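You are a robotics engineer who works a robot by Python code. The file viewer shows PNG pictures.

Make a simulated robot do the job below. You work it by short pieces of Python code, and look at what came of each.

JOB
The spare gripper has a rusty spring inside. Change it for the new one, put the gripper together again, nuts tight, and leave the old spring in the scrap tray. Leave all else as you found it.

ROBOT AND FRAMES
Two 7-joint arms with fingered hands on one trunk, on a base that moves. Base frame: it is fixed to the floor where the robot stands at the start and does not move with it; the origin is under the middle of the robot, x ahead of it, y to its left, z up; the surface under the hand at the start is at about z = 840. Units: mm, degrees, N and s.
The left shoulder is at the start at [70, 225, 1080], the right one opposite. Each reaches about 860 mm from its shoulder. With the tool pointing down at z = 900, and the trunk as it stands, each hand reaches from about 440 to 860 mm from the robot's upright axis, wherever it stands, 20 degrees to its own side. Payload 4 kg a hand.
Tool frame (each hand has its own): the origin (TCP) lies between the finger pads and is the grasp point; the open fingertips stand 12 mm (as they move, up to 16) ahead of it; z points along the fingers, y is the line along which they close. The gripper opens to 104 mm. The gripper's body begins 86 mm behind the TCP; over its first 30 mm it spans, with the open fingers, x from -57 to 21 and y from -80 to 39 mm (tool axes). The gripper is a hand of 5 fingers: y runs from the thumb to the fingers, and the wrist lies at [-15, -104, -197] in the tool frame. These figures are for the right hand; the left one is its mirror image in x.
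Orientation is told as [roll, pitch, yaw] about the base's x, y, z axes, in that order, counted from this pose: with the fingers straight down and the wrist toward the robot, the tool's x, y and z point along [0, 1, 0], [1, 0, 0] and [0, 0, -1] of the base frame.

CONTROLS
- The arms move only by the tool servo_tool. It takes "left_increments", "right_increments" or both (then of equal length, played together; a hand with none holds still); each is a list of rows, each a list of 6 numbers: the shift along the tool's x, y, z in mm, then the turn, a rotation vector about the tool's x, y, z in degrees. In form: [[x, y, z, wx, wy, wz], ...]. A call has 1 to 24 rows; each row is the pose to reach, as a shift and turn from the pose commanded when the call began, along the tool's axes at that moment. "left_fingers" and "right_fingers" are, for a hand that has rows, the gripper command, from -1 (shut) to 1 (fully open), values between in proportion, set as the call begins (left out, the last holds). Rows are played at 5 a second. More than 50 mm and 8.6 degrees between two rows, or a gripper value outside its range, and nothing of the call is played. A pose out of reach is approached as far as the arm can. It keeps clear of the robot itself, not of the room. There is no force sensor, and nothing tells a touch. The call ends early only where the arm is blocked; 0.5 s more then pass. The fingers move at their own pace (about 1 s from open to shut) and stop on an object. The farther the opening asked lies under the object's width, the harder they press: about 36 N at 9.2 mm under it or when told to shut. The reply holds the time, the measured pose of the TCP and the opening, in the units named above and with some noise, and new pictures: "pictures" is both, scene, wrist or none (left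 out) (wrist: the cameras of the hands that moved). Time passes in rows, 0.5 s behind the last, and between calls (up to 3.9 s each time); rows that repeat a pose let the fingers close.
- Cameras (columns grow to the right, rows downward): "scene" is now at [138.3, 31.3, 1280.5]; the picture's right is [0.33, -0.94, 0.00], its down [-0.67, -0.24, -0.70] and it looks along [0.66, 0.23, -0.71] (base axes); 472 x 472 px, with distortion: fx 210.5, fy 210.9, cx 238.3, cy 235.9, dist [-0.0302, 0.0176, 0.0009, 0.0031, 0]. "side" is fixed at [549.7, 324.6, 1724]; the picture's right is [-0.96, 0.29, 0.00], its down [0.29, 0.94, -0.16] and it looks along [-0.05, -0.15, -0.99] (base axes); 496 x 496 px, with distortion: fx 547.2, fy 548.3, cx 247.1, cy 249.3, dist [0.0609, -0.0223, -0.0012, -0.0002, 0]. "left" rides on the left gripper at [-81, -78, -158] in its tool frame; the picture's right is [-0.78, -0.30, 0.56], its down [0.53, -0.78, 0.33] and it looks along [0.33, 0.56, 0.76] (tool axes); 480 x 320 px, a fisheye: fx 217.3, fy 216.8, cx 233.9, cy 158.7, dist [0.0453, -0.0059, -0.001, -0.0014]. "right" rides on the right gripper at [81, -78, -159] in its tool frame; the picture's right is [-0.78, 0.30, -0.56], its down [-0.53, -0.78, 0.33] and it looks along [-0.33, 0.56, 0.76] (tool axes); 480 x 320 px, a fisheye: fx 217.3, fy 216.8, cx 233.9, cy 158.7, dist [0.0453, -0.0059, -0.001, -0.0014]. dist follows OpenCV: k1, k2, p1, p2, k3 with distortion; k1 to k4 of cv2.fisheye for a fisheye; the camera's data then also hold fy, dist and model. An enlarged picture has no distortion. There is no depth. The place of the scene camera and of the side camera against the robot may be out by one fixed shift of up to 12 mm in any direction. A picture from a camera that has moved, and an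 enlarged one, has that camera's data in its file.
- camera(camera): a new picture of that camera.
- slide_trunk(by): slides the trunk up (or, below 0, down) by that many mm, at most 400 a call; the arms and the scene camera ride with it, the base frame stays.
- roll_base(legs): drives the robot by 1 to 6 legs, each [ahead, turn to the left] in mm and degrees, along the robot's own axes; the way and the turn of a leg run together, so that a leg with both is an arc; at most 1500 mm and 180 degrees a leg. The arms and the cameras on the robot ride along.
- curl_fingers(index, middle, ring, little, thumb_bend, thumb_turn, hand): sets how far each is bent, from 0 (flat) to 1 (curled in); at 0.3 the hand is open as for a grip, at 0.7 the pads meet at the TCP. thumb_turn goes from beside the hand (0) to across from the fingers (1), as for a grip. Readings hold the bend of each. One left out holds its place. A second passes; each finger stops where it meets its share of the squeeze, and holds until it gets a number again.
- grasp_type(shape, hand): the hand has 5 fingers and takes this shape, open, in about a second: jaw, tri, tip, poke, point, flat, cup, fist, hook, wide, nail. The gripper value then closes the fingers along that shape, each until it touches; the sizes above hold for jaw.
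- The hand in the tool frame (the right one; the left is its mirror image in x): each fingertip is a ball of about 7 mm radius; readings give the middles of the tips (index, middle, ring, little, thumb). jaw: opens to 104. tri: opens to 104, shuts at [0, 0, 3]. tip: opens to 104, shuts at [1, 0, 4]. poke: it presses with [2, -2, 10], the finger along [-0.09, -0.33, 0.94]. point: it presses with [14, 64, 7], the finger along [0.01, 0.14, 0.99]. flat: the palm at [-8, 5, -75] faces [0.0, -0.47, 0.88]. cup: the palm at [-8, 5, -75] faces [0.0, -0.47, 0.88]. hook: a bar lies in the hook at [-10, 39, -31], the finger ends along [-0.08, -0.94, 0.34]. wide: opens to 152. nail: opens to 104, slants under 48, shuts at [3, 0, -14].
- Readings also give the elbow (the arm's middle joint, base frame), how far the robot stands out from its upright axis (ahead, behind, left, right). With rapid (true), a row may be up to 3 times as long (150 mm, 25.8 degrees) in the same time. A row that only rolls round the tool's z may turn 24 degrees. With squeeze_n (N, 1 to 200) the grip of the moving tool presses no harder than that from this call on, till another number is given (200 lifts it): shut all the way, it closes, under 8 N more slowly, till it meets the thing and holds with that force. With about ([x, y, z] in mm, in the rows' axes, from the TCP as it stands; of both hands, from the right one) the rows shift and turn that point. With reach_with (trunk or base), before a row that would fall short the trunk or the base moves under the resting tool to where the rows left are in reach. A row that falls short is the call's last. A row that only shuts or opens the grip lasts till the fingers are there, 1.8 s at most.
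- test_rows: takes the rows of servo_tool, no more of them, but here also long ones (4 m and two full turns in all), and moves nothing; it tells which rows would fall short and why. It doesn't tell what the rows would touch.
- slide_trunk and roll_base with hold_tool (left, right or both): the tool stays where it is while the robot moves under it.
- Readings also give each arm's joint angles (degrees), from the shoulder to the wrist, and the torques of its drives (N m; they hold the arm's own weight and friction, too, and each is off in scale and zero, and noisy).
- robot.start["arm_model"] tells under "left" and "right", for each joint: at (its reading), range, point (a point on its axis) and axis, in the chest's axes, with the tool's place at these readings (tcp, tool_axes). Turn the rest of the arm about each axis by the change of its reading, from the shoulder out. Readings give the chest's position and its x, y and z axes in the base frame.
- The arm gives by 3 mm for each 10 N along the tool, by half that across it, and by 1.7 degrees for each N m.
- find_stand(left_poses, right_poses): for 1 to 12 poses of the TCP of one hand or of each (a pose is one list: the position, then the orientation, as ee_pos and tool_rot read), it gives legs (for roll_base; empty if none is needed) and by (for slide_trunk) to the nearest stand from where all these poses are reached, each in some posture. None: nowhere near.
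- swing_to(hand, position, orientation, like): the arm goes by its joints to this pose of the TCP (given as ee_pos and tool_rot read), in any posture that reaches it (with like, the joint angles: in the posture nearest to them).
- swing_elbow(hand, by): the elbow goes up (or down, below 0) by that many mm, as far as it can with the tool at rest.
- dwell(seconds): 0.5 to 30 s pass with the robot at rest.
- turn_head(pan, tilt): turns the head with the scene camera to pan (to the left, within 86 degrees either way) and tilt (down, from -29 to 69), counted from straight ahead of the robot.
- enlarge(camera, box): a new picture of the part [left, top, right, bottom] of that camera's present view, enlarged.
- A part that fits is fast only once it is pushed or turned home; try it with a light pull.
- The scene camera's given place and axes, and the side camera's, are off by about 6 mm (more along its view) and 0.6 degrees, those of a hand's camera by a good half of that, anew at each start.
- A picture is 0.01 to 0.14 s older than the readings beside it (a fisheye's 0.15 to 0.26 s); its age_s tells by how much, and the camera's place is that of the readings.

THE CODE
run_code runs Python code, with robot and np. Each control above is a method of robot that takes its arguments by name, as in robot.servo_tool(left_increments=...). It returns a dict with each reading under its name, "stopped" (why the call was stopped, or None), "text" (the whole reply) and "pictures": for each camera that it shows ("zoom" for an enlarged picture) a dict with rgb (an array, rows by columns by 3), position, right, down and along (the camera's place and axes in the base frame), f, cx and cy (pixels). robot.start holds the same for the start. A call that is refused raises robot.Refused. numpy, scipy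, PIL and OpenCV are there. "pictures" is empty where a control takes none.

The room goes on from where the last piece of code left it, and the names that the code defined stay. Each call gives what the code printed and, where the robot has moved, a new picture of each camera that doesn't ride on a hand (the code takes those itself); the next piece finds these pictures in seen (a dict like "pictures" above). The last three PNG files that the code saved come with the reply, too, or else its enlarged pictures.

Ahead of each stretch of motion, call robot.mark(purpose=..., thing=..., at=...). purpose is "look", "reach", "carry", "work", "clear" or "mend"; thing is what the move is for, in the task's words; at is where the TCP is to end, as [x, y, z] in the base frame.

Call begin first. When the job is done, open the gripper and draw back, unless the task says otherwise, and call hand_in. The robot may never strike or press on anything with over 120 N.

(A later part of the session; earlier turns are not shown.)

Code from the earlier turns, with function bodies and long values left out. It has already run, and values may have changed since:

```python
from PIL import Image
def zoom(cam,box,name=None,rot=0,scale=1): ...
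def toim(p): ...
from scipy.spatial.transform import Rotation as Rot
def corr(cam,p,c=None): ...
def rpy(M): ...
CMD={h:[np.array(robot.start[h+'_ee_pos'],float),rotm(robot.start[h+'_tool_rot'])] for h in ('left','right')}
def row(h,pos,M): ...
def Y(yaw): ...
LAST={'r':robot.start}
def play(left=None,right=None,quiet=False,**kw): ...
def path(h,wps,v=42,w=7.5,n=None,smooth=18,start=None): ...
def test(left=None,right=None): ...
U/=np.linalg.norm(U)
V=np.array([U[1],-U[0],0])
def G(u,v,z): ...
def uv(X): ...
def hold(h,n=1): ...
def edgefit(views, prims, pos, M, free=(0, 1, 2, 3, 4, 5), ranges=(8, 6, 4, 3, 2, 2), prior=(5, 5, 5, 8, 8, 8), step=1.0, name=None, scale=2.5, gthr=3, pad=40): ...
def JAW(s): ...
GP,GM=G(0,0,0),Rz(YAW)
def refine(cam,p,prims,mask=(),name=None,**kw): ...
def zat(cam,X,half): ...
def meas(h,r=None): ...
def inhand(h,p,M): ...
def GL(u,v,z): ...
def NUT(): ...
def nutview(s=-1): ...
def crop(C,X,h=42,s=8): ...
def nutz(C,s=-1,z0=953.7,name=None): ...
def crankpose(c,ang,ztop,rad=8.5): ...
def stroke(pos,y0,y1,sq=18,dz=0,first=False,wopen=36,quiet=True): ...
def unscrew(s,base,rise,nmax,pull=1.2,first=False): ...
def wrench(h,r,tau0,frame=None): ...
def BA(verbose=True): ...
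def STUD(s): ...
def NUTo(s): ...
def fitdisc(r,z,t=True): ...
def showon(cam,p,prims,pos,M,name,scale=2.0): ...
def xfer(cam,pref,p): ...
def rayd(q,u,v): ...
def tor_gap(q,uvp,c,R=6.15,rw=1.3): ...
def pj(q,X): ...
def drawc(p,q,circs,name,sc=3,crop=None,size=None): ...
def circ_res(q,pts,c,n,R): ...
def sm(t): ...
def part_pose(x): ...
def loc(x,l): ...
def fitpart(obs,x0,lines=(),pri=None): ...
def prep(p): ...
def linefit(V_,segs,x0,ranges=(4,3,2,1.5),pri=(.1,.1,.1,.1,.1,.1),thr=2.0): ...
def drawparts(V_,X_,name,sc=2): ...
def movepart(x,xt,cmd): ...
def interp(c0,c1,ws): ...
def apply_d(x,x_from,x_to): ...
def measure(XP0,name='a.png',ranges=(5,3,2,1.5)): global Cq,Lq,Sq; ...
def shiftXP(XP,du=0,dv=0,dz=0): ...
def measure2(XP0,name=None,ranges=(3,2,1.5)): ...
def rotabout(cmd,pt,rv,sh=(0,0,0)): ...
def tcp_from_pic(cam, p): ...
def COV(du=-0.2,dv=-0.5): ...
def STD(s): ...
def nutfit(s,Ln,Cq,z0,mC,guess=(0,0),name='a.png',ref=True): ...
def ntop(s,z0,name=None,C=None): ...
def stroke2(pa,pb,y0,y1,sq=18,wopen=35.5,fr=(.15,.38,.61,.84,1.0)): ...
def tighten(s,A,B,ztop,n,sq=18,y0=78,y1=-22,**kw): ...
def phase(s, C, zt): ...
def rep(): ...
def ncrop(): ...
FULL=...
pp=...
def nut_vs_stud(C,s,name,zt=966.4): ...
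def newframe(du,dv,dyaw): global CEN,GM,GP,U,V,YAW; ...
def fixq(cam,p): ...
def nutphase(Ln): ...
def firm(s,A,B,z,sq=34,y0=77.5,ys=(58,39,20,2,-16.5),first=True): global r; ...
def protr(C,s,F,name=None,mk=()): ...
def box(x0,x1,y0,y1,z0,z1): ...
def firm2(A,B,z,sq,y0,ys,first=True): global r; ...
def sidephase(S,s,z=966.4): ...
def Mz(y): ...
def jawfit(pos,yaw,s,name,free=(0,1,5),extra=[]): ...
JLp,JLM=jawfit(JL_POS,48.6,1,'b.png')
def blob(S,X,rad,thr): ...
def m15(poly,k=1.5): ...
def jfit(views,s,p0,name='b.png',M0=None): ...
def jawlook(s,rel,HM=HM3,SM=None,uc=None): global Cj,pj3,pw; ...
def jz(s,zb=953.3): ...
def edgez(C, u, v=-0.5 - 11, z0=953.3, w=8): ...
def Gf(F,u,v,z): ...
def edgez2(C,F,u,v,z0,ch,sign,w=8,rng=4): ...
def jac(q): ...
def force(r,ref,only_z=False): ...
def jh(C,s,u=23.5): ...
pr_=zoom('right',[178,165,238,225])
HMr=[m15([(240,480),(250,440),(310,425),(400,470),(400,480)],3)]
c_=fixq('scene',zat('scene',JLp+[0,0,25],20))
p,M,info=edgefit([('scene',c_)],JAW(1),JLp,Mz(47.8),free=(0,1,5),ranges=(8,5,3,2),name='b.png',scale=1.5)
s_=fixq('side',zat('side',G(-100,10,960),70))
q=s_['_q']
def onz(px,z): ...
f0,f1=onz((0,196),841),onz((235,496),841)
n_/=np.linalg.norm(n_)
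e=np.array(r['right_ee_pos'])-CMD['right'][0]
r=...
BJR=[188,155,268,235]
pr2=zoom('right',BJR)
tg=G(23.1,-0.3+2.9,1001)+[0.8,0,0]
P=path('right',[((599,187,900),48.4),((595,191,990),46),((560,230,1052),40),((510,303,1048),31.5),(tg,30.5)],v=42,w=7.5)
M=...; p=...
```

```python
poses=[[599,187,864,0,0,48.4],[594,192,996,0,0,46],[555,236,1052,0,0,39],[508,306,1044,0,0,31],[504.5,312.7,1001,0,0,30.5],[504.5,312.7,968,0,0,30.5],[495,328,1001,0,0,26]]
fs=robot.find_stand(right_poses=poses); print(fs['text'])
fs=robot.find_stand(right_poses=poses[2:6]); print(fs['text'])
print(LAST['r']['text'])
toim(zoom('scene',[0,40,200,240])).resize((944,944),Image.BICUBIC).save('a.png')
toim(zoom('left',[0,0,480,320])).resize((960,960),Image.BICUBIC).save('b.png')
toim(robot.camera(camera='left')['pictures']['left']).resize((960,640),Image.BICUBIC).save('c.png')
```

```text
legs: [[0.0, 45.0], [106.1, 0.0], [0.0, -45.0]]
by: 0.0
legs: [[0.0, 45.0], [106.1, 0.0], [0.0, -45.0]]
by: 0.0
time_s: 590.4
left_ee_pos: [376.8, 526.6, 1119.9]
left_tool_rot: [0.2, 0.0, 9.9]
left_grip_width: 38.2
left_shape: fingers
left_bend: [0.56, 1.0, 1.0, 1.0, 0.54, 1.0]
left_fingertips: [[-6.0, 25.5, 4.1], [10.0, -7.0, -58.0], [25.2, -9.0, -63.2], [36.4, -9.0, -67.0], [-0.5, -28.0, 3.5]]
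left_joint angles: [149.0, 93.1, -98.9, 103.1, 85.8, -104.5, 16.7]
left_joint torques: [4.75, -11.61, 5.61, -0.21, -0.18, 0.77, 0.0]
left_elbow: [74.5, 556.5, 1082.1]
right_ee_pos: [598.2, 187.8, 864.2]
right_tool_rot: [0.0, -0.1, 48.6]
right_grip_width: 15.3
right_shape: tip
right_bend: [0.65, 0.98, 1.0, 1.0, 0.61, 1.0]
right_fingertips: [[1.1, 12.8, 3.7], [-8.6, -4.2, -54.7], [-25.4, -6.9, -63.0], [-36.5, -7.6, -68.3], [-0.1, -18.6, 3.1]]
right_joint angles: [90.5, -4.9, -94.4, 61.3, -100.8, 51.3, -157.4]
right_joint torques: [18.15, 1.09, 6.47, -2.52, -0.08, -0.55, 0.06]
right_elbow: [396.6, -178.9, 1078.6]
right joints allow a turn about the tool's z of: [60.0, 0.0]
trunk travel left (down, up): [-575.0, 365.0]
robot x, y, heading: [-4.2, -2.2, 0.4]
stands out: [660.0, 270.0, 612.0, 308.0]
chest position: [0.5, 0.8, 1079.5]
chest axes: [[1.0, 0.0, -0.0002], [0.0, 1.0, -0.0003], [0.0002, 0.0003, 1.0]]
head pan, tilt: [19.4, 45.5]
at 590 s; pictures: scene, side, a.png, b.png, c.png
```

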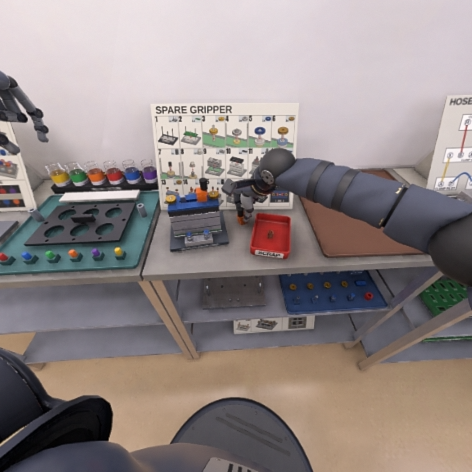

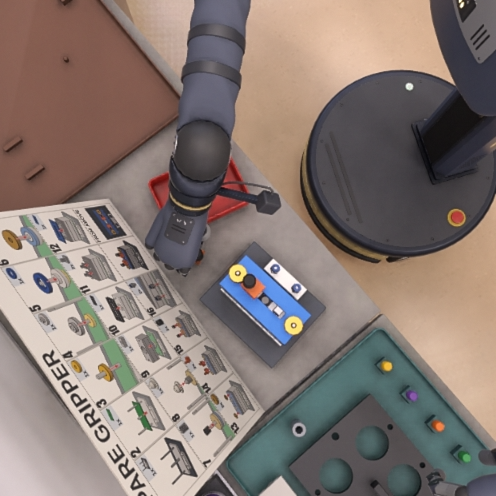

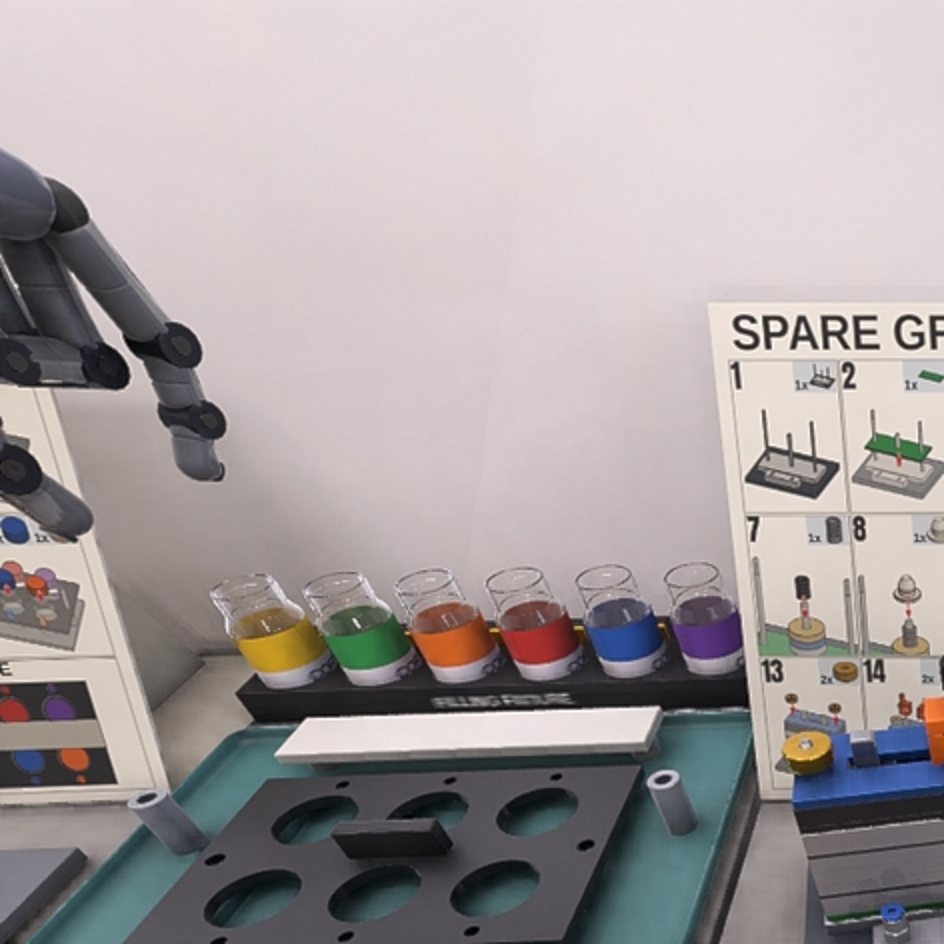

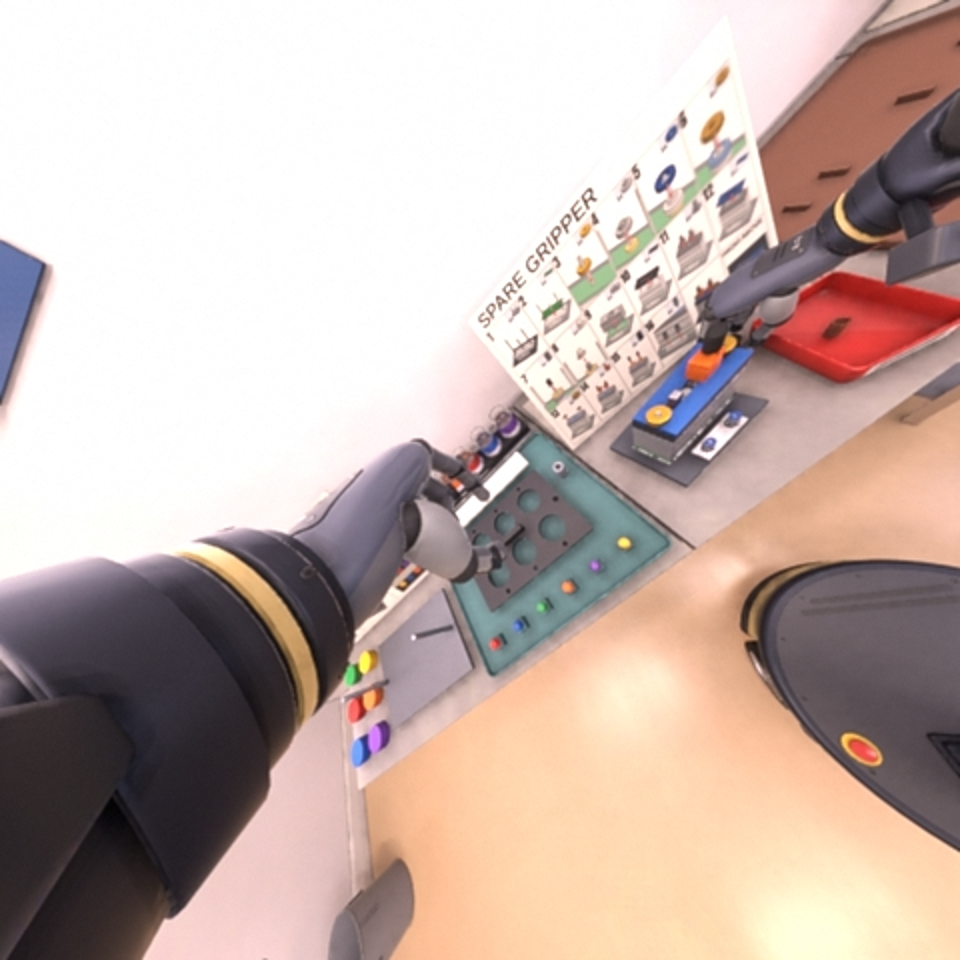

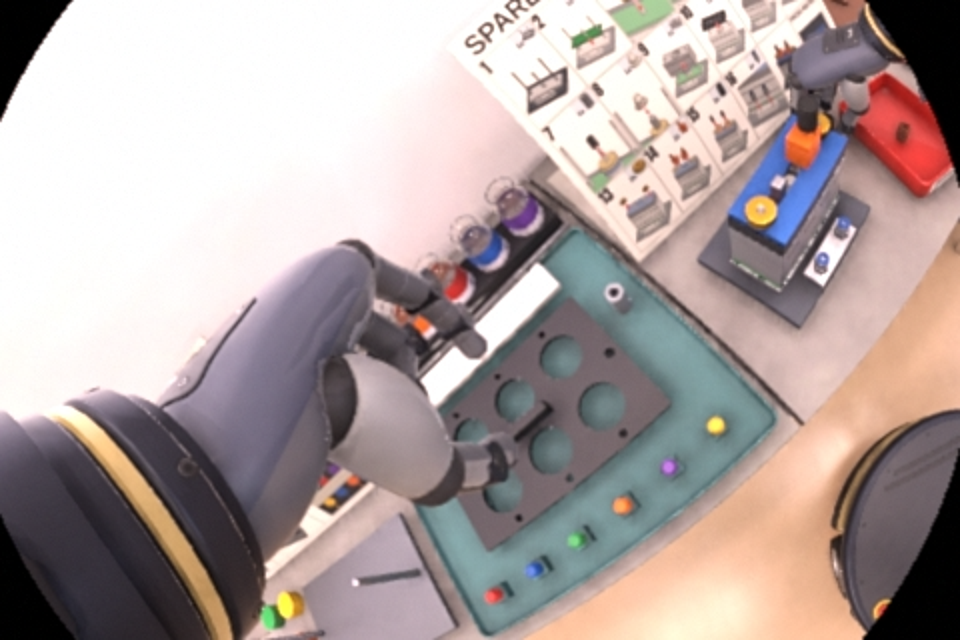

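```python
def virt(P,ang):
    R=Mz(-ang); return [(R@p,R@M) for p,M in P]
for ang in (8,12,15,18,22):
    tgt=[(np.array([504.5,312.7,1050.]),Y(30.5)),(np.array([504.5,312.7,1001.]),Y(30.5)),(np.array([504.5,312.7,965.]),Y(30.5)),(np.array([495,328,990.]),Y(27))]
    pre=[(np.array([599,187,950.]),Y(48.4)),(np.array([585,195,1052.]),Y(42))]
    a_={'right_increments':[row('right',p,M) for p,M in pre+virt(tgt,ang)]}
    print(ang,robot.test_rows(**a_)['text'].split('\n')[0][:200])
c_=fixq('scene',zoom('scene',[0,40,200,240])); q=c_['_q']
for px in ((168,795),(0,808)):
    X=onz((px[0]/2,px[1]/2),841); print(X.round(0),np.hypot(*X[:2]).round(0),np.degrees(np.arctan2(X[1],X[0])).round(1))
```

```text
8 every row is in reach
12 every row is in reach
15 every row is in reach
18 every row is in reach
22 every row is in reach
[426. 843. 841.] 945.0 63.2
[377. 937. 841.] 1010.0 68.1
at 590 s; pictures: scene, side, 1159_zoom.png
```

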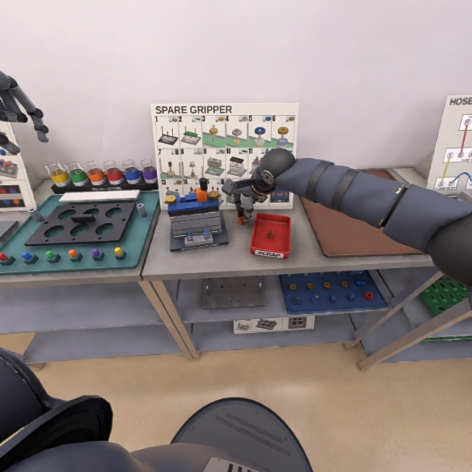

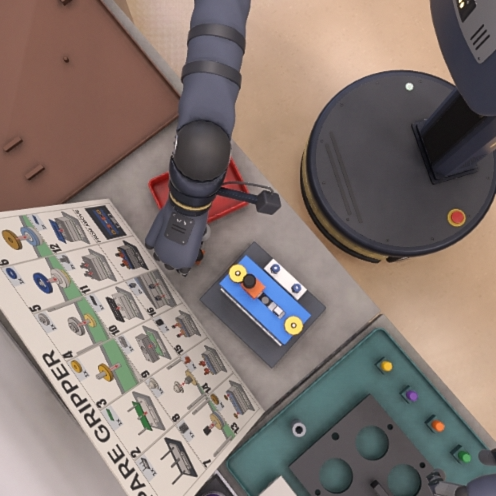

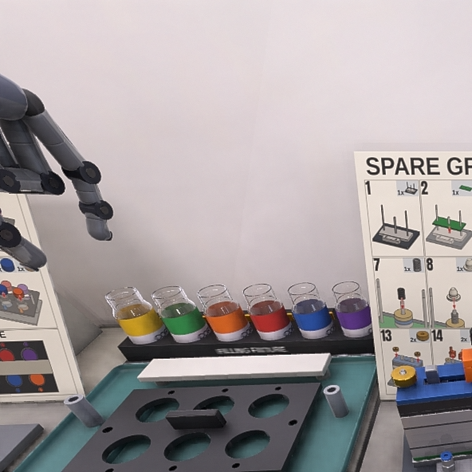

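```python
robot.mark(purpose="carry",thing="left jaw",at=[504.5,312.7,976])
pv=Mz(-15)@np.array([504.5,312.7,1060.])
P=path('right',[((598.5,187.3,900),48.4),((592,184,975),40),(pv,15.5)],v=40,w=7.5)
t=test(right=P); assert 'every row is in reach' in t
r0=play(right=P)
print(r0['text'])
```

```text
8 every row is in reach
t=592.5 right pos [ 566.5  172.3 1058.8] rot [0.0, -0.1, 15.6] dpos [-1.7  0.8 -1.2] drot [ 0.  -0.1  0.1] w 15.3 stopped None
   tips [[1.1, 12.8, 3.7], [-9.0, -1.6, -59.0], [-26.0, -4.8, -66.6], [-36.9, -5.3, -71.2], [0.8, -17.5, 2.4]] q [114.1, -7.8, -90.5, 64.4, -98.4, 77.0, -120.1] tau [16.66, 4.18, 5.48, -4.91, -0.6, -0.19, 0.07]
time_s: 592.5
left_ee_pos: [376.9, 526.6, 1119.9]
left_tool_rot: [0.2, 0.0, 9.9]
left_grip_width: 38.2
left_shape: fingers
left_bend: [0.56, 1.0, 1.0, 1.0, 0.54, 1.0]
left_fingertips: [[-6.0, 25.5, 4.1], [10.0, -7.0, -58.0], [25.2, -9.0, -63.2], [36.4, -9.0, -67.0], [-0.5, -28.0, 3.5]]
left_joint angles: [149.0, 93.1, -98.9, 103.1, 85.8, -104.5, 16.7]
left_joint torques: [5.09, -11.55, 5.49, -0.51, -0.18, 0.79, -0.01]
left_elbow: [74.5, 556.5, 1082.1]
right_ee_pos: [566.5, 172.3, 1058.8]
right_tool_rot: [0.0, -0.1, 15.6]
right_grip_width: 15.3
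right_shape: tip
right_bend: [0.65, 1.0, 1.0, 1.0, 0.61, 1.0]
right_fingertips: [[1.1, 12.8, 3.7], [-9.0, -1.6, -59.0], [-26.0, -4.8, -66.6], [-36.9, -5.3, -71.2], [0.8, -17.5, 2.4]]
right_joint angles: [114.1, -7.8, -90.5, 64.4, -98.4, 77.0, -120.1]
right_joint torques: [16.66, 4.18, 5.48, -4.91, -0.6, -0.19, 0.07]
right_elbow: [367.1, -160.2, 1209.8]
right joints allow a turn about the tool's z of: [30.0, -40.0]
trunk travel left (down, up): [-575.0, 365.0]
robot x, y, heading: [-4.2, -2.2, 0.4]
stands out: [614.0, 270.0, 612.0, 308.0]
chest position: [0.5, 0.9, 1079.5]
chest axes: [[1.0, 0.0, -0.0002], [0.0, 1.0, -0.0003], [0.0002, 0.0003, 1.0]]
head pan, tilt: [19.4, 45.5]
at 592 s; pictures: scene, side
```

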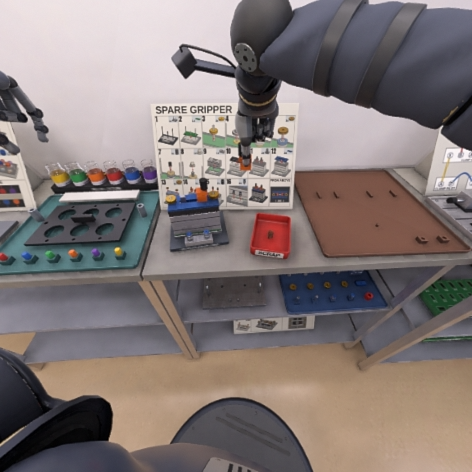

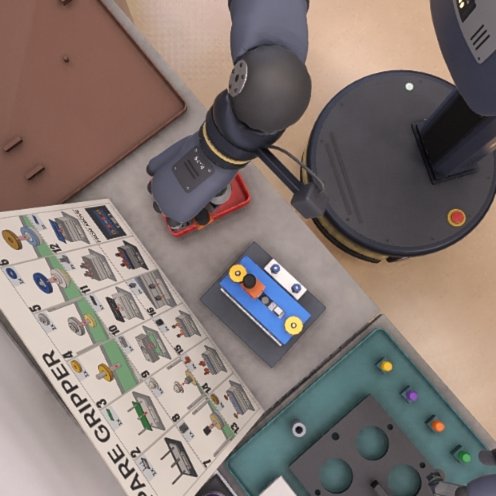

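```python
r1=robot.roll_base(legs=[[0,15]]); LAST['r']=r1
print(r1['text'])
def chest(r): return np.array(r['chest position'],float),np.array(r['chest axes'],float).T
(c0,A0),(c1,A1)=chest(r0),chest(r1)
dyaw=np.degrees(np.arctan2(A1[1,0],A1[0,0])-np.arctan2(A0[1,0],A0[0,0])); print(dyaw,c1-c0)
for h in CMD:
    p_,M_=CMD[h]; pn=Mz(dyaw)@(p_-c0)+c1; pn[2]=p_[2]; CMD[h]=[pn,Mz(dyaw)@M_]
    print(h,pn.round(1),rpy(CMD[h][1]).round(1),r1[h+'_ee_pos'],r1[h+'_tool_rot'])
```

```text
time_s: 593.9
left_ee_pos: [232.3, 601.8, 1120.8]
left_tool_rot: [0.3, 0.1, 24.5]
left_grip_width: 38.2
left_shape: fingers
left_bend: [0.56, 1.0, 1.0, 1.0, 0.54, 1.0]
left_fingertips: [[-6.0, 25.5, 4.1], [10.0, -7.0, -58.0], [25.2, -9.0, -63.2], [36.4, -9.0, -67.0], [-0.5, -28.0, 3.5]]
left_joint angles: [148.9, 93.0, -98.7, 103.1, 85.8, -104.6, 16.8]
left_joint torques: [4.12, -11.96, 5.54, -0.76, -0.24, 0.72, -0.04]
left_elbow: [-73.1, 554.3, 1080.2]
right_ee_pos: [506.4, 308.4, 1059.4]
right_tool_rot: [0.0, -0.1, 30.1]
right_grip_width: 15.3
right_shape: tip
right_bend: [0.65, 1.0, 1.0, 1.0, 0.61, 1.0]
right_fingertips: [[1.1, 12.8, 3.7], [-9.0, -1.6, -59.0], [-26.0, -4.8, -66.6], [-36.9, -5.3, -71.2], [0.8, -17.5, 2.4]]
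right_joint angles: [114.1, -7.6, -90.6, 64.7, -98.4, 77.0, -120.1]
right_joint torques: [15.83, 4.58, 6.0, -4.31, -0.44, -0.36, 0.05]
right_elbow: [396.1, -61.9, 1212.8]
trunk travel left (down, up): [-575.0, 365.0]
robot x, y, heading: [2.4, 2.0, 14.5]
stands out: [615.0, 270.0, 611.0, 308.0]
chest position: [0.8, -0.9, 1080.0]
chest axes: [[0.9675, 0.2528, -0.0007], [-0.2528, 0.9675, 0.0006], [0.0008, -0.0004, 1.0]]
head pan, tilt: [19.4, 45.5]
14.64353264073104 [ 0.3 -1.8  0.5]
left [ 230.6  600.9 1120. ] [ 0.   0.  24.6] [232.3, 601.8, 1120.8] [0.3, 0.1, 24.5]
right [ 507.   307.7 1060. ] [ 0.   0.  30.1] [506.4, 308.4, 1059.4] [0.0, -0.1, 30.1]
at 594 s; pictures: scene, side
```

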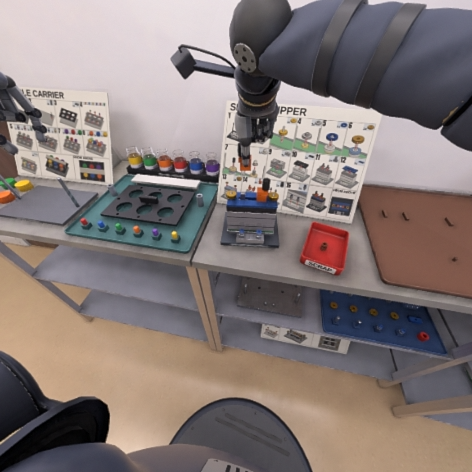

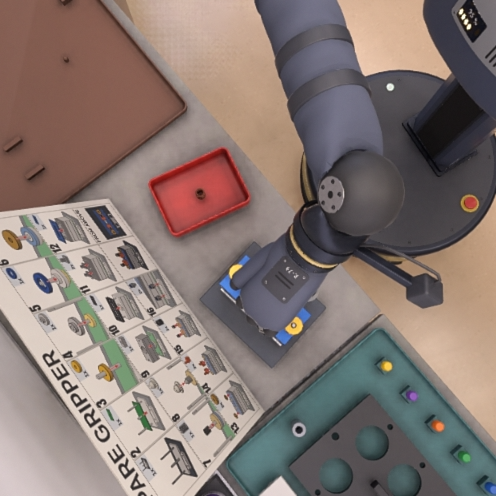

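```python
FULL3=[x for x in FULL if not (x[0]=='c' and abs(x[2])==52)]+[('c',0,s*52,12.6,957,966.4) for s in (-1,1)]+[('c',0,s*52,1.9,967.5,970,'t') for s in (-1,1)]
Cw=zat('scene',G(0,0,930),40); toim(Cw).resize((944,944),Image.BICUBIC).save('a.png')
BWR=[138,130,298,290]
prw=zoom('right',BWR); toim(prw).resize((960,960),Image.BICUBIC).save('b.png')
refine('scene',Cw,FULL3,free=(0,1,2,3,4,5),prior=(3,3,3,.4,.4,.4),name='c.png',scale=1.8)
```

```text
refine scene object seen shifted by (u,v,z) [ 1.5 -3.7  2.7] rot [ 0.67 -1.11 -0.12] n=1526 med=0.47
at 594 s; pictures: a.png, b.png, c.png
```

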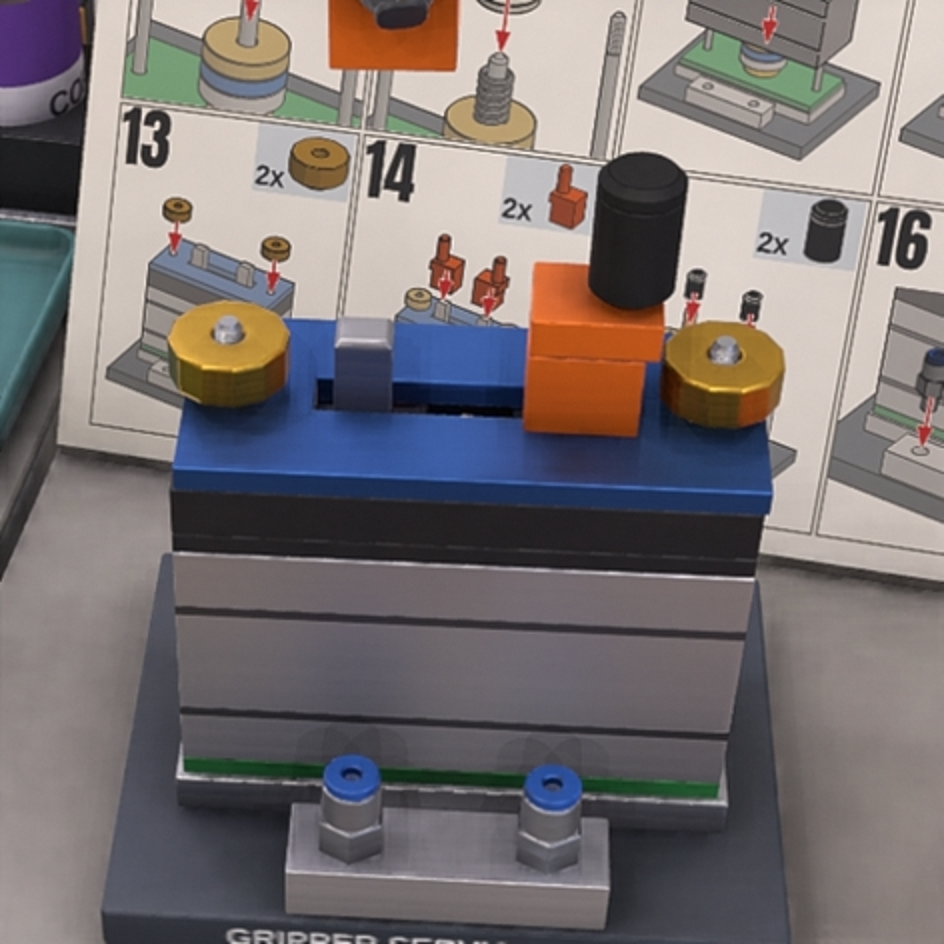

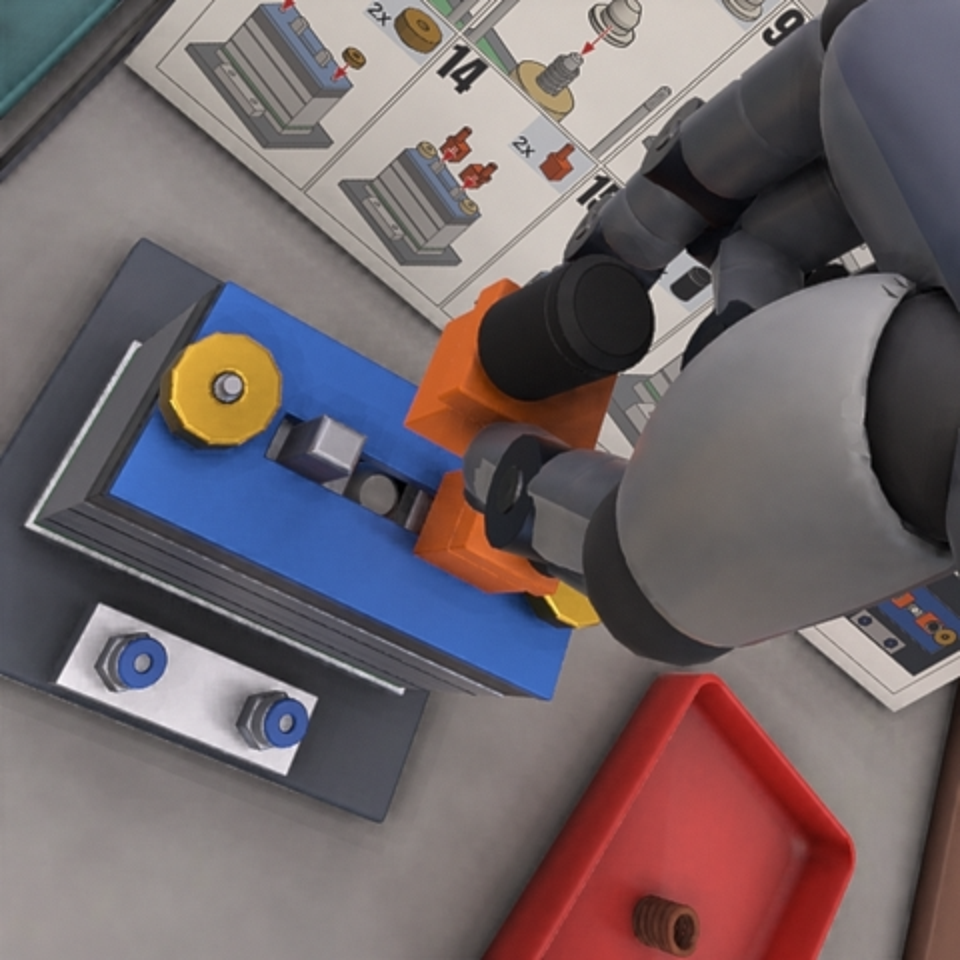

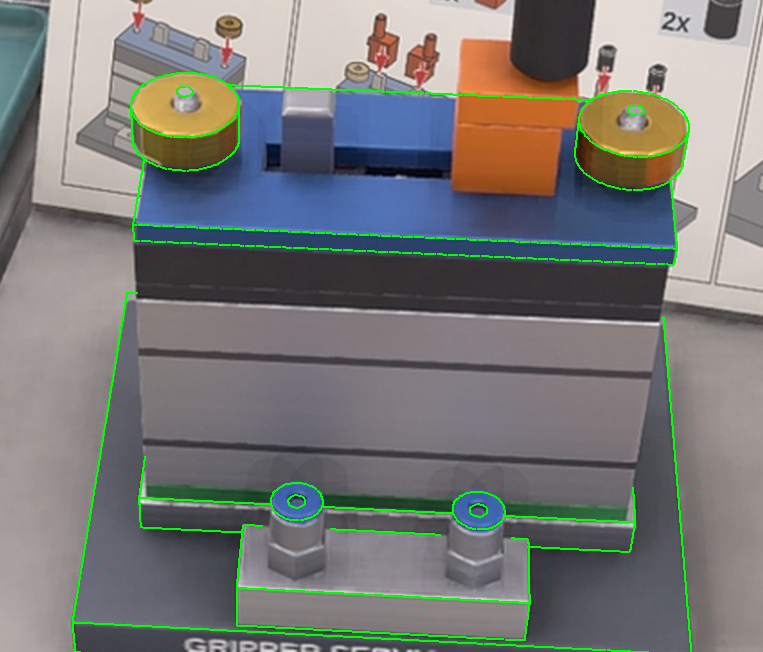

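```python
HMJR=m15([(960,0),(820,0),(650,130),(555,250),(660,280),(690,340),(625,440),(520,415),(460,450),(460,500),(490,550),(580,595),(620,650),(720,670),(960,570)])
JMJR=m15([(670,300),(620,245),(500,270),(445,320),(398,425),(465,462),(605,455),(625,380)])
RJM=m15([(440,465),(410,555),(490,600),(565,600),(500,480)])
refine('right',prw,FULL3,mask=[HMJR,JMJR,RJM],free=(0,1,2),prior=(3,3,3,.5,.5,.5))
pr3=zoom('right',BJR); xfer('right',prw,pr3)
HM3R=[m15([(480,0),(345,0),(245,140),(265,140),(310,130),(368,170),(372,230),(320,340),(200,320),(140,345),(140,410),(180,470),(280,480),(480,480)],3)]
ph,Mh=meas('right')
p,M,info=edgefit([('right',pr3,HM3R)],JAW(1),ph+Mh@np.array([0,-2.5,23.]),GM,free=(0,1,2),ranges=(16,10,6,4,3),name='b.png',scale=1.5)
print(uv(p).round(2),info,inhand('right',p,M)[0].round(2))
des=G(23.1,-0.3,0)[:2]-(p-ph)[:2]; print('desired reading',des)
robot.mark(purpose="carry",thing="left jaw",at=[float(des[0]),float(des[1]),976])
P=path('right',[(np.r_[des,1022],30.5),(np.r_[des,1000],30.5)],v=20)
P=P+[(P[-1][0]-[0,0,0.3],P[-1][1]),(P[-1][0]-[0,0,0.4],P[-1][1])]
t=test(right=P+[(np.r_[des,965],Y(30.5))]); assert 'every row is in reach' in t
r=play(right=P)
prw=zoom('right',BWR); toim(prw).resize((960,960),Image.BICUBIC).save('a.png')
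Cj=zat('scene',G(23,0,985),24); toim(Cj).resize((944,944),Image.BICUBIC).save('c.png')
```

```text
refine right object seen shifted by (u,v,z) [-3.5  0.9  2.3] rot [0. 0. 0.] n=1672 med=0.54
[  14.2    6.5 1024.7] n=163 med=0.83 [-3.78  3.7  34.69]
desired reading [496.03464333 312.58279   ]
8 every row is in reach
t=595.5 right pos [495.3 314.8 999.7] rot [0.1, -0.1, 30.6] dpos [-0.7  2.2  0.1] drot [ 0.1 -0.   0.1] w 15.3 stopped None
   tips [[1.1, 12.8, 3.7], [-9.0, -1.6, -59.0], [-26.0, -4.8, -66.6], [-36.9, -5.3, -71.2], [0.8, -17.5, 2.4]] q [109.9, -7.2, -94.5, 71.0, -102.7, 73.3, -113.5] tau [16.21, 3.41, 6.3, -4.71, -0.51, -0.16, 0.03]
at 595 s; pictures: scene, side, b.png, a.png, c.png
```

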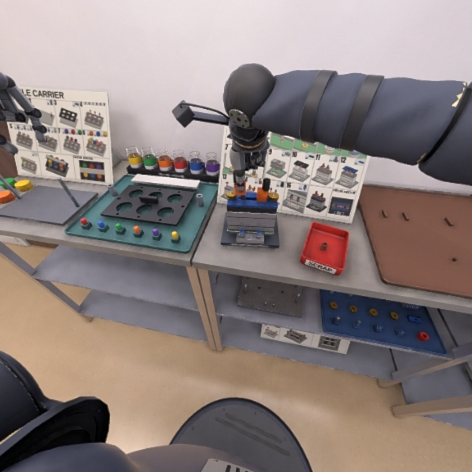

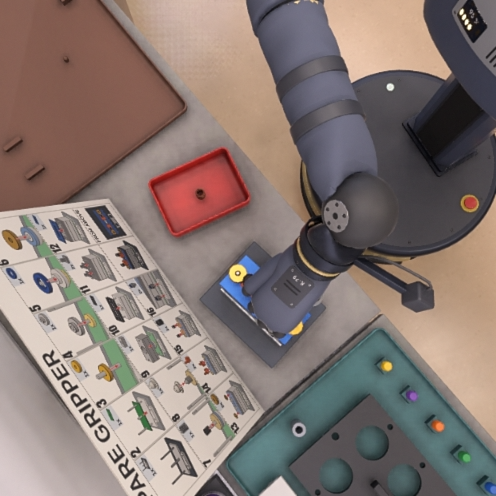

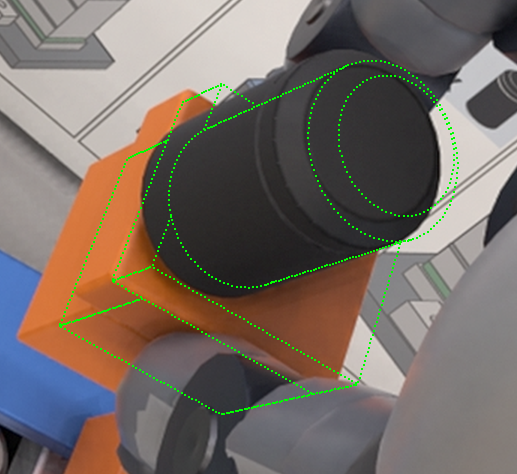

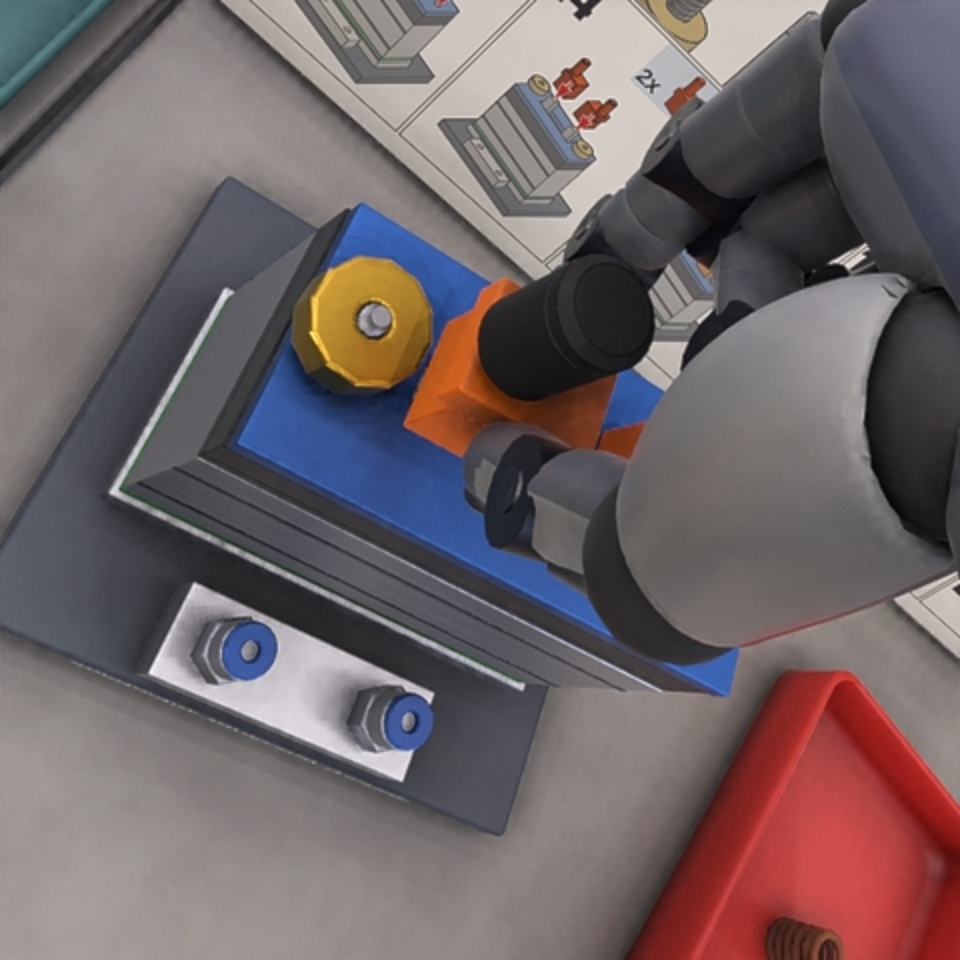

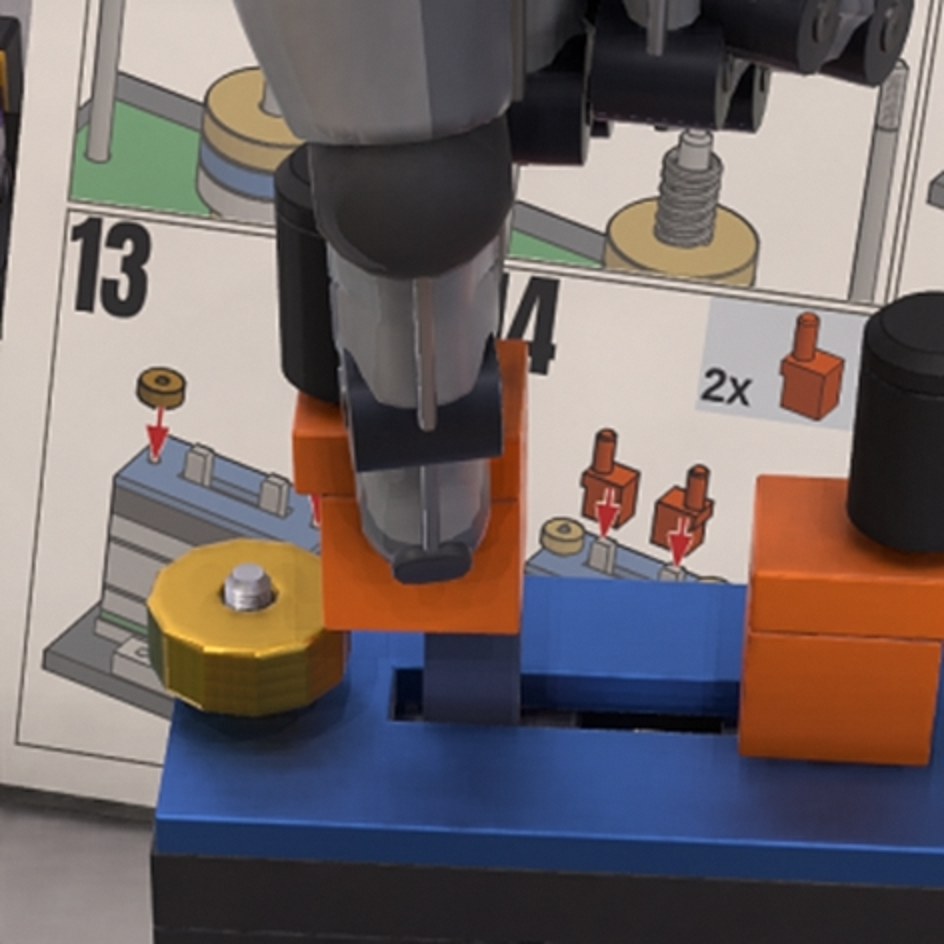

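```python
HMS=m15([(330,0),(944,0),(944,150),(520,170),(510,330),(505,470),(490,560),(470,590),(390,590),(355,540),(340,380),(305,180),(230,0)])
def scene_ref():
    global Cw
    Cw=zat('scene',G(0,0,925),36)
    q=corr('scene',Cw); c0=np.array(pj(q,G(24,-5,975)))*3; c1=np.array(pj(q,G(-24,-5,975)))*3
    mk=[[(c[0]-190,0),(c[0]+190,0),(c[0]+150,c[1]+170),(c[0]-150,c[1]+170)] for c in (c0,c1)]
    refine('scene',Cw,FULL3,mask=mk,free=(0,1,2),prior=(3,3,3,.4,.4,.4))
def jawlookR(p0,M0=GM,name='b.png',SM=None):
    global prw,pr3,Cj
    prw=zoom('right',BWR); pr3=zoom('right',BJR)
    refine('right',prw,FULL3,mask=[HMJR,JMJR],free=(0,1,2),prior=(3,3,3,.5,.5,.5)); xfer('right',prw,pr3)
    scene_ref(); Cj=zat('scene',p0+[0,0,20],24); xfer('scene',Cw,Cj)
    q=Cj['_q']; ph,Mh=meas('right')
    # thumb mask from the jaw's predicted place
    pts=[(-9.5,-14,75),(14.5,-14,75),(10,-18,30),(9,-18,16),(5,-18,11),(-5,-18,11),(-9,-18,16),(-10.5,-18,30)]
    mk=[[tuple(np.array(pj(q,p0+U*a_+V*b_+[0,0,c_]))*3) for a_,b_,c_ in pts]]
    views=[('right',pr3,HM3R),('scene',Cj,mk)]
    p,M,info=edgefit(views,JAW(1),p0,M0,free=(0,1,2),ranges=(16,10,6,4)); print(uv(p).round(2),info)
    p,M,info=edgefit(views,JAW(1),p,M,ranges=(8,6,4,3),name=name,scale=1.6)
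    print(uv(p).round(2),'rot(v,u,z)',Rot.from_matrix(GM.T@M).as_rotvec(degrees=True).round(2),info,'inhand',inhand('right',p,M)[0].round(2)); return p,M
p,M=jawlookR(G(29,-5.5,976))
pp,_,info=edgefit([('scene',Cj)],[('b',-5,5,-6,6,0,8,'n')],G(23,-0.3,953.5),GM,free=(0,1),ranges=(5,3,2),name='c.png'); print('post',uv(pp).round(2),info)
```

```text
refine right object seen shifted by (u,v,z) [0.6 0.3 0.7] rot [0. 0. 0.] n=1670 med=0.50
refine scene object seen shifted by (u,v,z) [ 1.7 -3.   2.2] rot [0. 0. 0.] n=1075 med=0.50
[ 29.2  -6.5 974.2] n=563 med=0.98
[ 29.3  -7.  974.3] rot(v,u,z) [-0.05  0.91  0.48] n=541 med=0.73 inhand [ 0.04 -3.45 25.42]
Traceback (most recent call last):
  File "code229", line 22, in <module>
    pp,_,info=edgefit([('scene',Cj)],[('b',-5,5,-6,6,0,8,'n')],G(23,-0.3,953.5),GM,free=(0,1),ranges=(5,3,2),name='c.png'); print('post',uv(pp).round(2),info)
              ~~~~~~~^^^^^^^^^^^^^^^^^^^^^^^^^^^^^^^^^^^^^^^^^^^^^^^^^^^^^^^^^^^^^^^^^^^^^^^^^^^^^^^^^^^^^^^^^^^^^^^^^^^^^
  File "code21", line 51, in edgefit
    X,Tn=samples(prims,M.T@(q['position']-pos),step)
         ~~~~~~~^^^^^^^^^^^^^^^^^^^^^^^^^^^^^^^^^^^^
  File "code21", line 37, in samples
    X=np.vstack(X);Tn=np.vstack(Tn);vis=np.ones(len(X),bool)
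ValueError: need at least one array to concatenate
at 595 s; pictures: b.png
```

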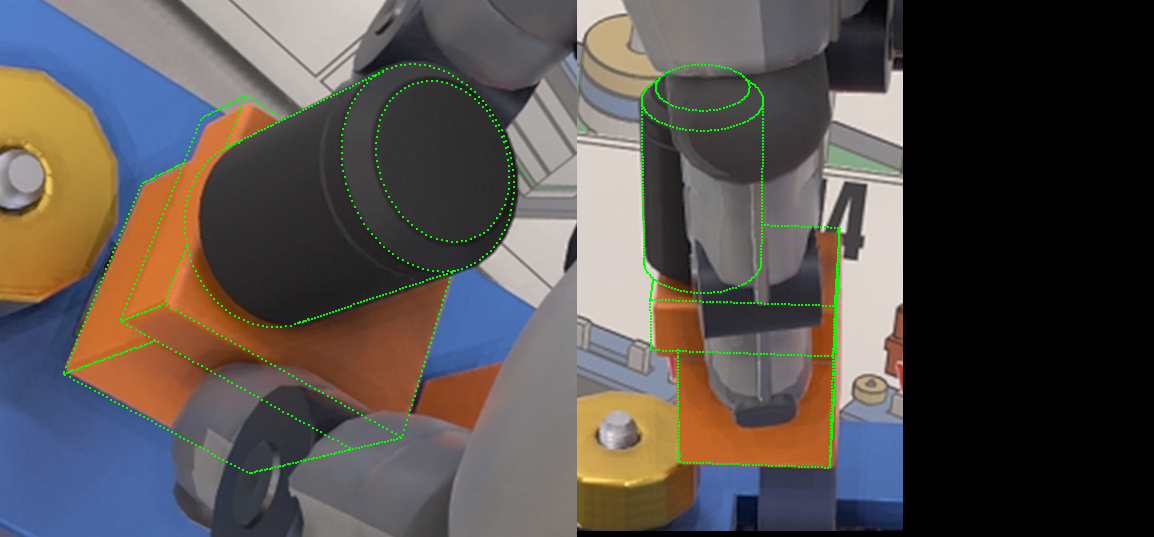

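```python
relL=inhand('right',p,M)
tg=np.array([504.1,312.6,997.8]); p0=CMD['right'][0].copy()
rows=[(p0+(tg-p0)*f,Y(30.3)) for f in (.25,.6,.85,.96,1.0)]+[(tg-[0,0,0.2],Y(30.3))]
r=play(right=rows)
ph,Mh=meas('right'); print('pred',uv(ph+Mh@relL[0]).round(2))
p,M=jawlookR(ph+Mh@relL[0])
toim(Cj).resize((944,944),Image.BICUBIC).save('c.png')
```

```text
t=596.7 right pos [503.  313.1 997. ] rot [0.0, -0.1, 30.1] dpos [-1.1  0.5 -0.6] drot [ 0.1 -0.1 -0.2] w 15.3 stopped None
   tips [[1.1, 12.8, 3.7], [-9.0, -1.6, -59.0], [-26.0, -4.8, -66.6], [-36.9, -5.3, -71.2], [0.8, -17.5, 2.4]] q [109.4, -7.4, -94.7, 69.6, -102.8, 73.0, -114.2] tau [16.68, 4.35, 6.05, -4.32, -0.57, -0.19, 0.07]
pred [ 23.9  -1.2 971.6]
refine right object seen shifted by (u,v,z) [-0.2  1.5  0.4] rot [0. 0. 0.] n=1703 med=0.50
refine scene object seen shifted by (u,v,z) [ 1.6 -4.8  2.7] rot [0. 0. 0.] n=1077 med=0.42
[ 25.4   0.1 972. ] n=530 med=1.13
[ 25.   -0.2 972.6] rot(v,u,z) [-0.85  0.48  1.18] n=469 med=0.81 inhand [ 1.14 -2.46 24.38]
at 597 s; pictures: scene, side, b.png, c.png
```

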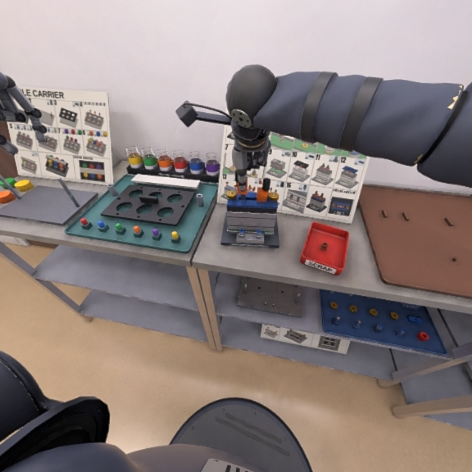

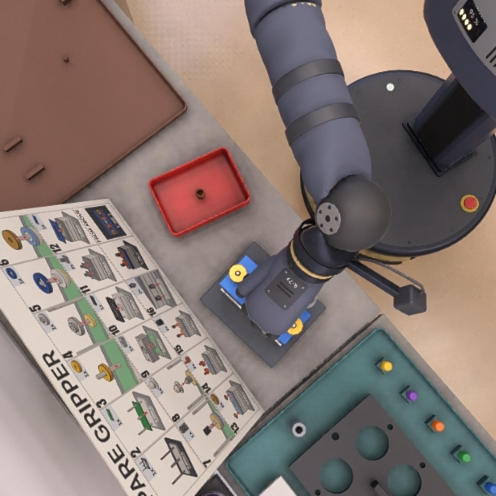

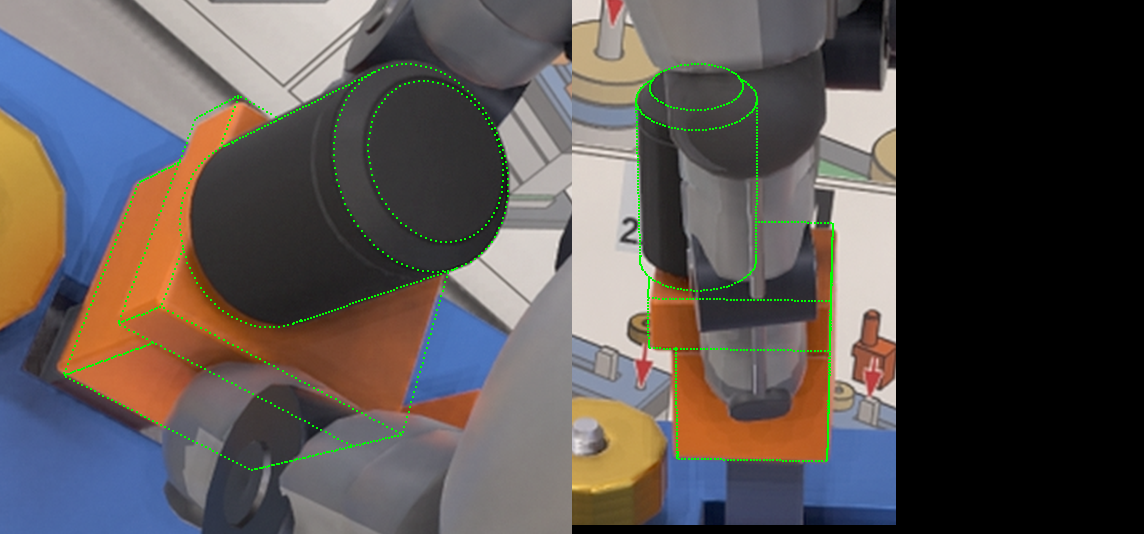

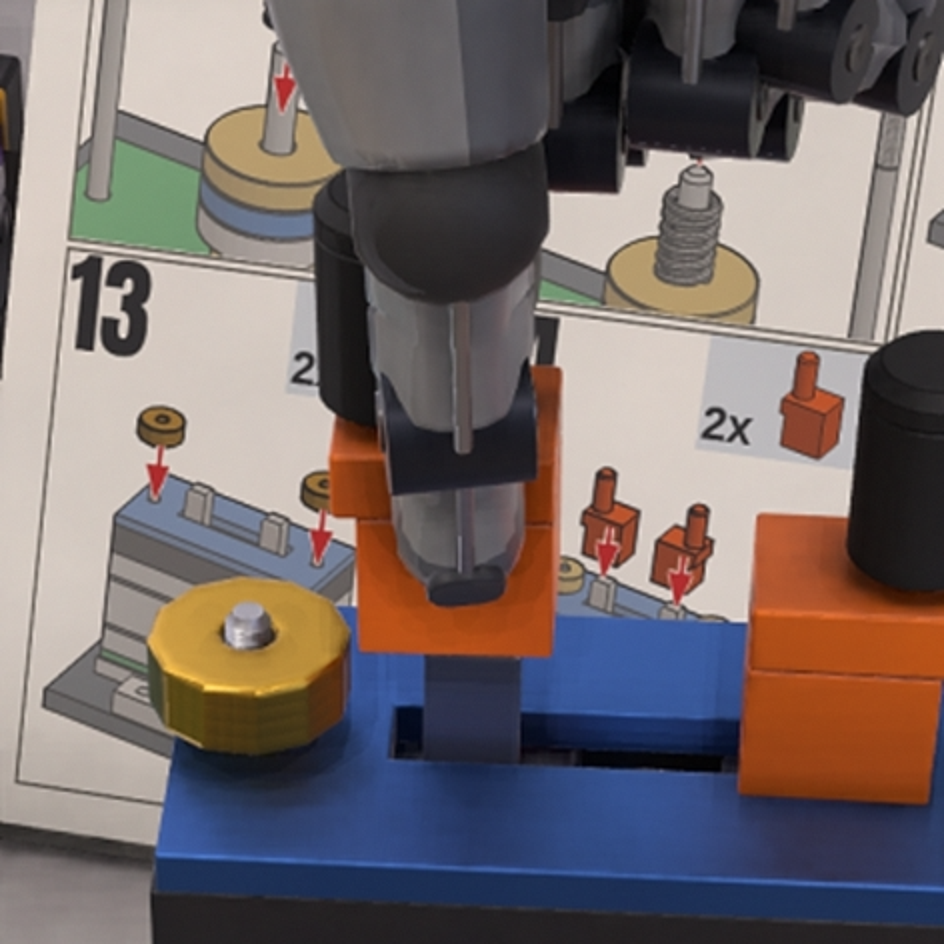

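```python
xy=np.array([504.9,311.5])
refR=np.array(r['right_joint torques'])
rows=[(np.r_[504.6,311.9,997.5],Y(30.0))]+[(np.r_[xy,z],Y(30.0)) for z in (997.2,996.6,995.6,994.2,992.6,991,990.0,989.8)]
r=play(right=rows)
ph,Mh=meas('right'); print('pred',uv(ph+Mh@relL[0]).round(2))
p,M=jawlookR(ph+Mh@relL[0])
toim(Cj).resize((944,944),Image.BICUBIC).save('c.png')
```

```text
t=598.7 right pos [503.9 312.1 990. ] rot [0.1, -0.1, 30.1] dpos [-1.   0.6  0.2] drot [ 0.1 -0.   0.1] w 15.2 stopped None
   tips [[1.1, 12.8, 3.7], [-9.0, -1.6, -59.0], [-26.0, -4.8, -66.6], [-36.9, -5.3, -71.2], [-0.3, -16.8, 1.9]] q [106.3, -7.0, -92.0, 70.1, -106.8, 74.8, -114.4] tau [16.26, 3.99, 5.99, -3.93, -0.68, -0.28, 0.09]
pred [ 22.6  -0.9 964.6]
refine right object seen shifted by (u,v,z) [-0.2  1.7 -0.3] rot [0. 0. 0.] n=1702 med=0.49
refine scene object seen shifted by (u,v,z) [ 1.6 -4.9  2.6] rot [0. 0. 0.] n=1000 med=0.43
[ 23.7   1.2 965. ] n=564 med=0.88
[ 23.7   0.9 965. ] rot(v,u,z) [-0.02  0.91  0.28] n=544 med=0.79 inhand [ 1.17 -1.66 24.96]
at 599 s; pictures: scene, side, b.png, c.png
```

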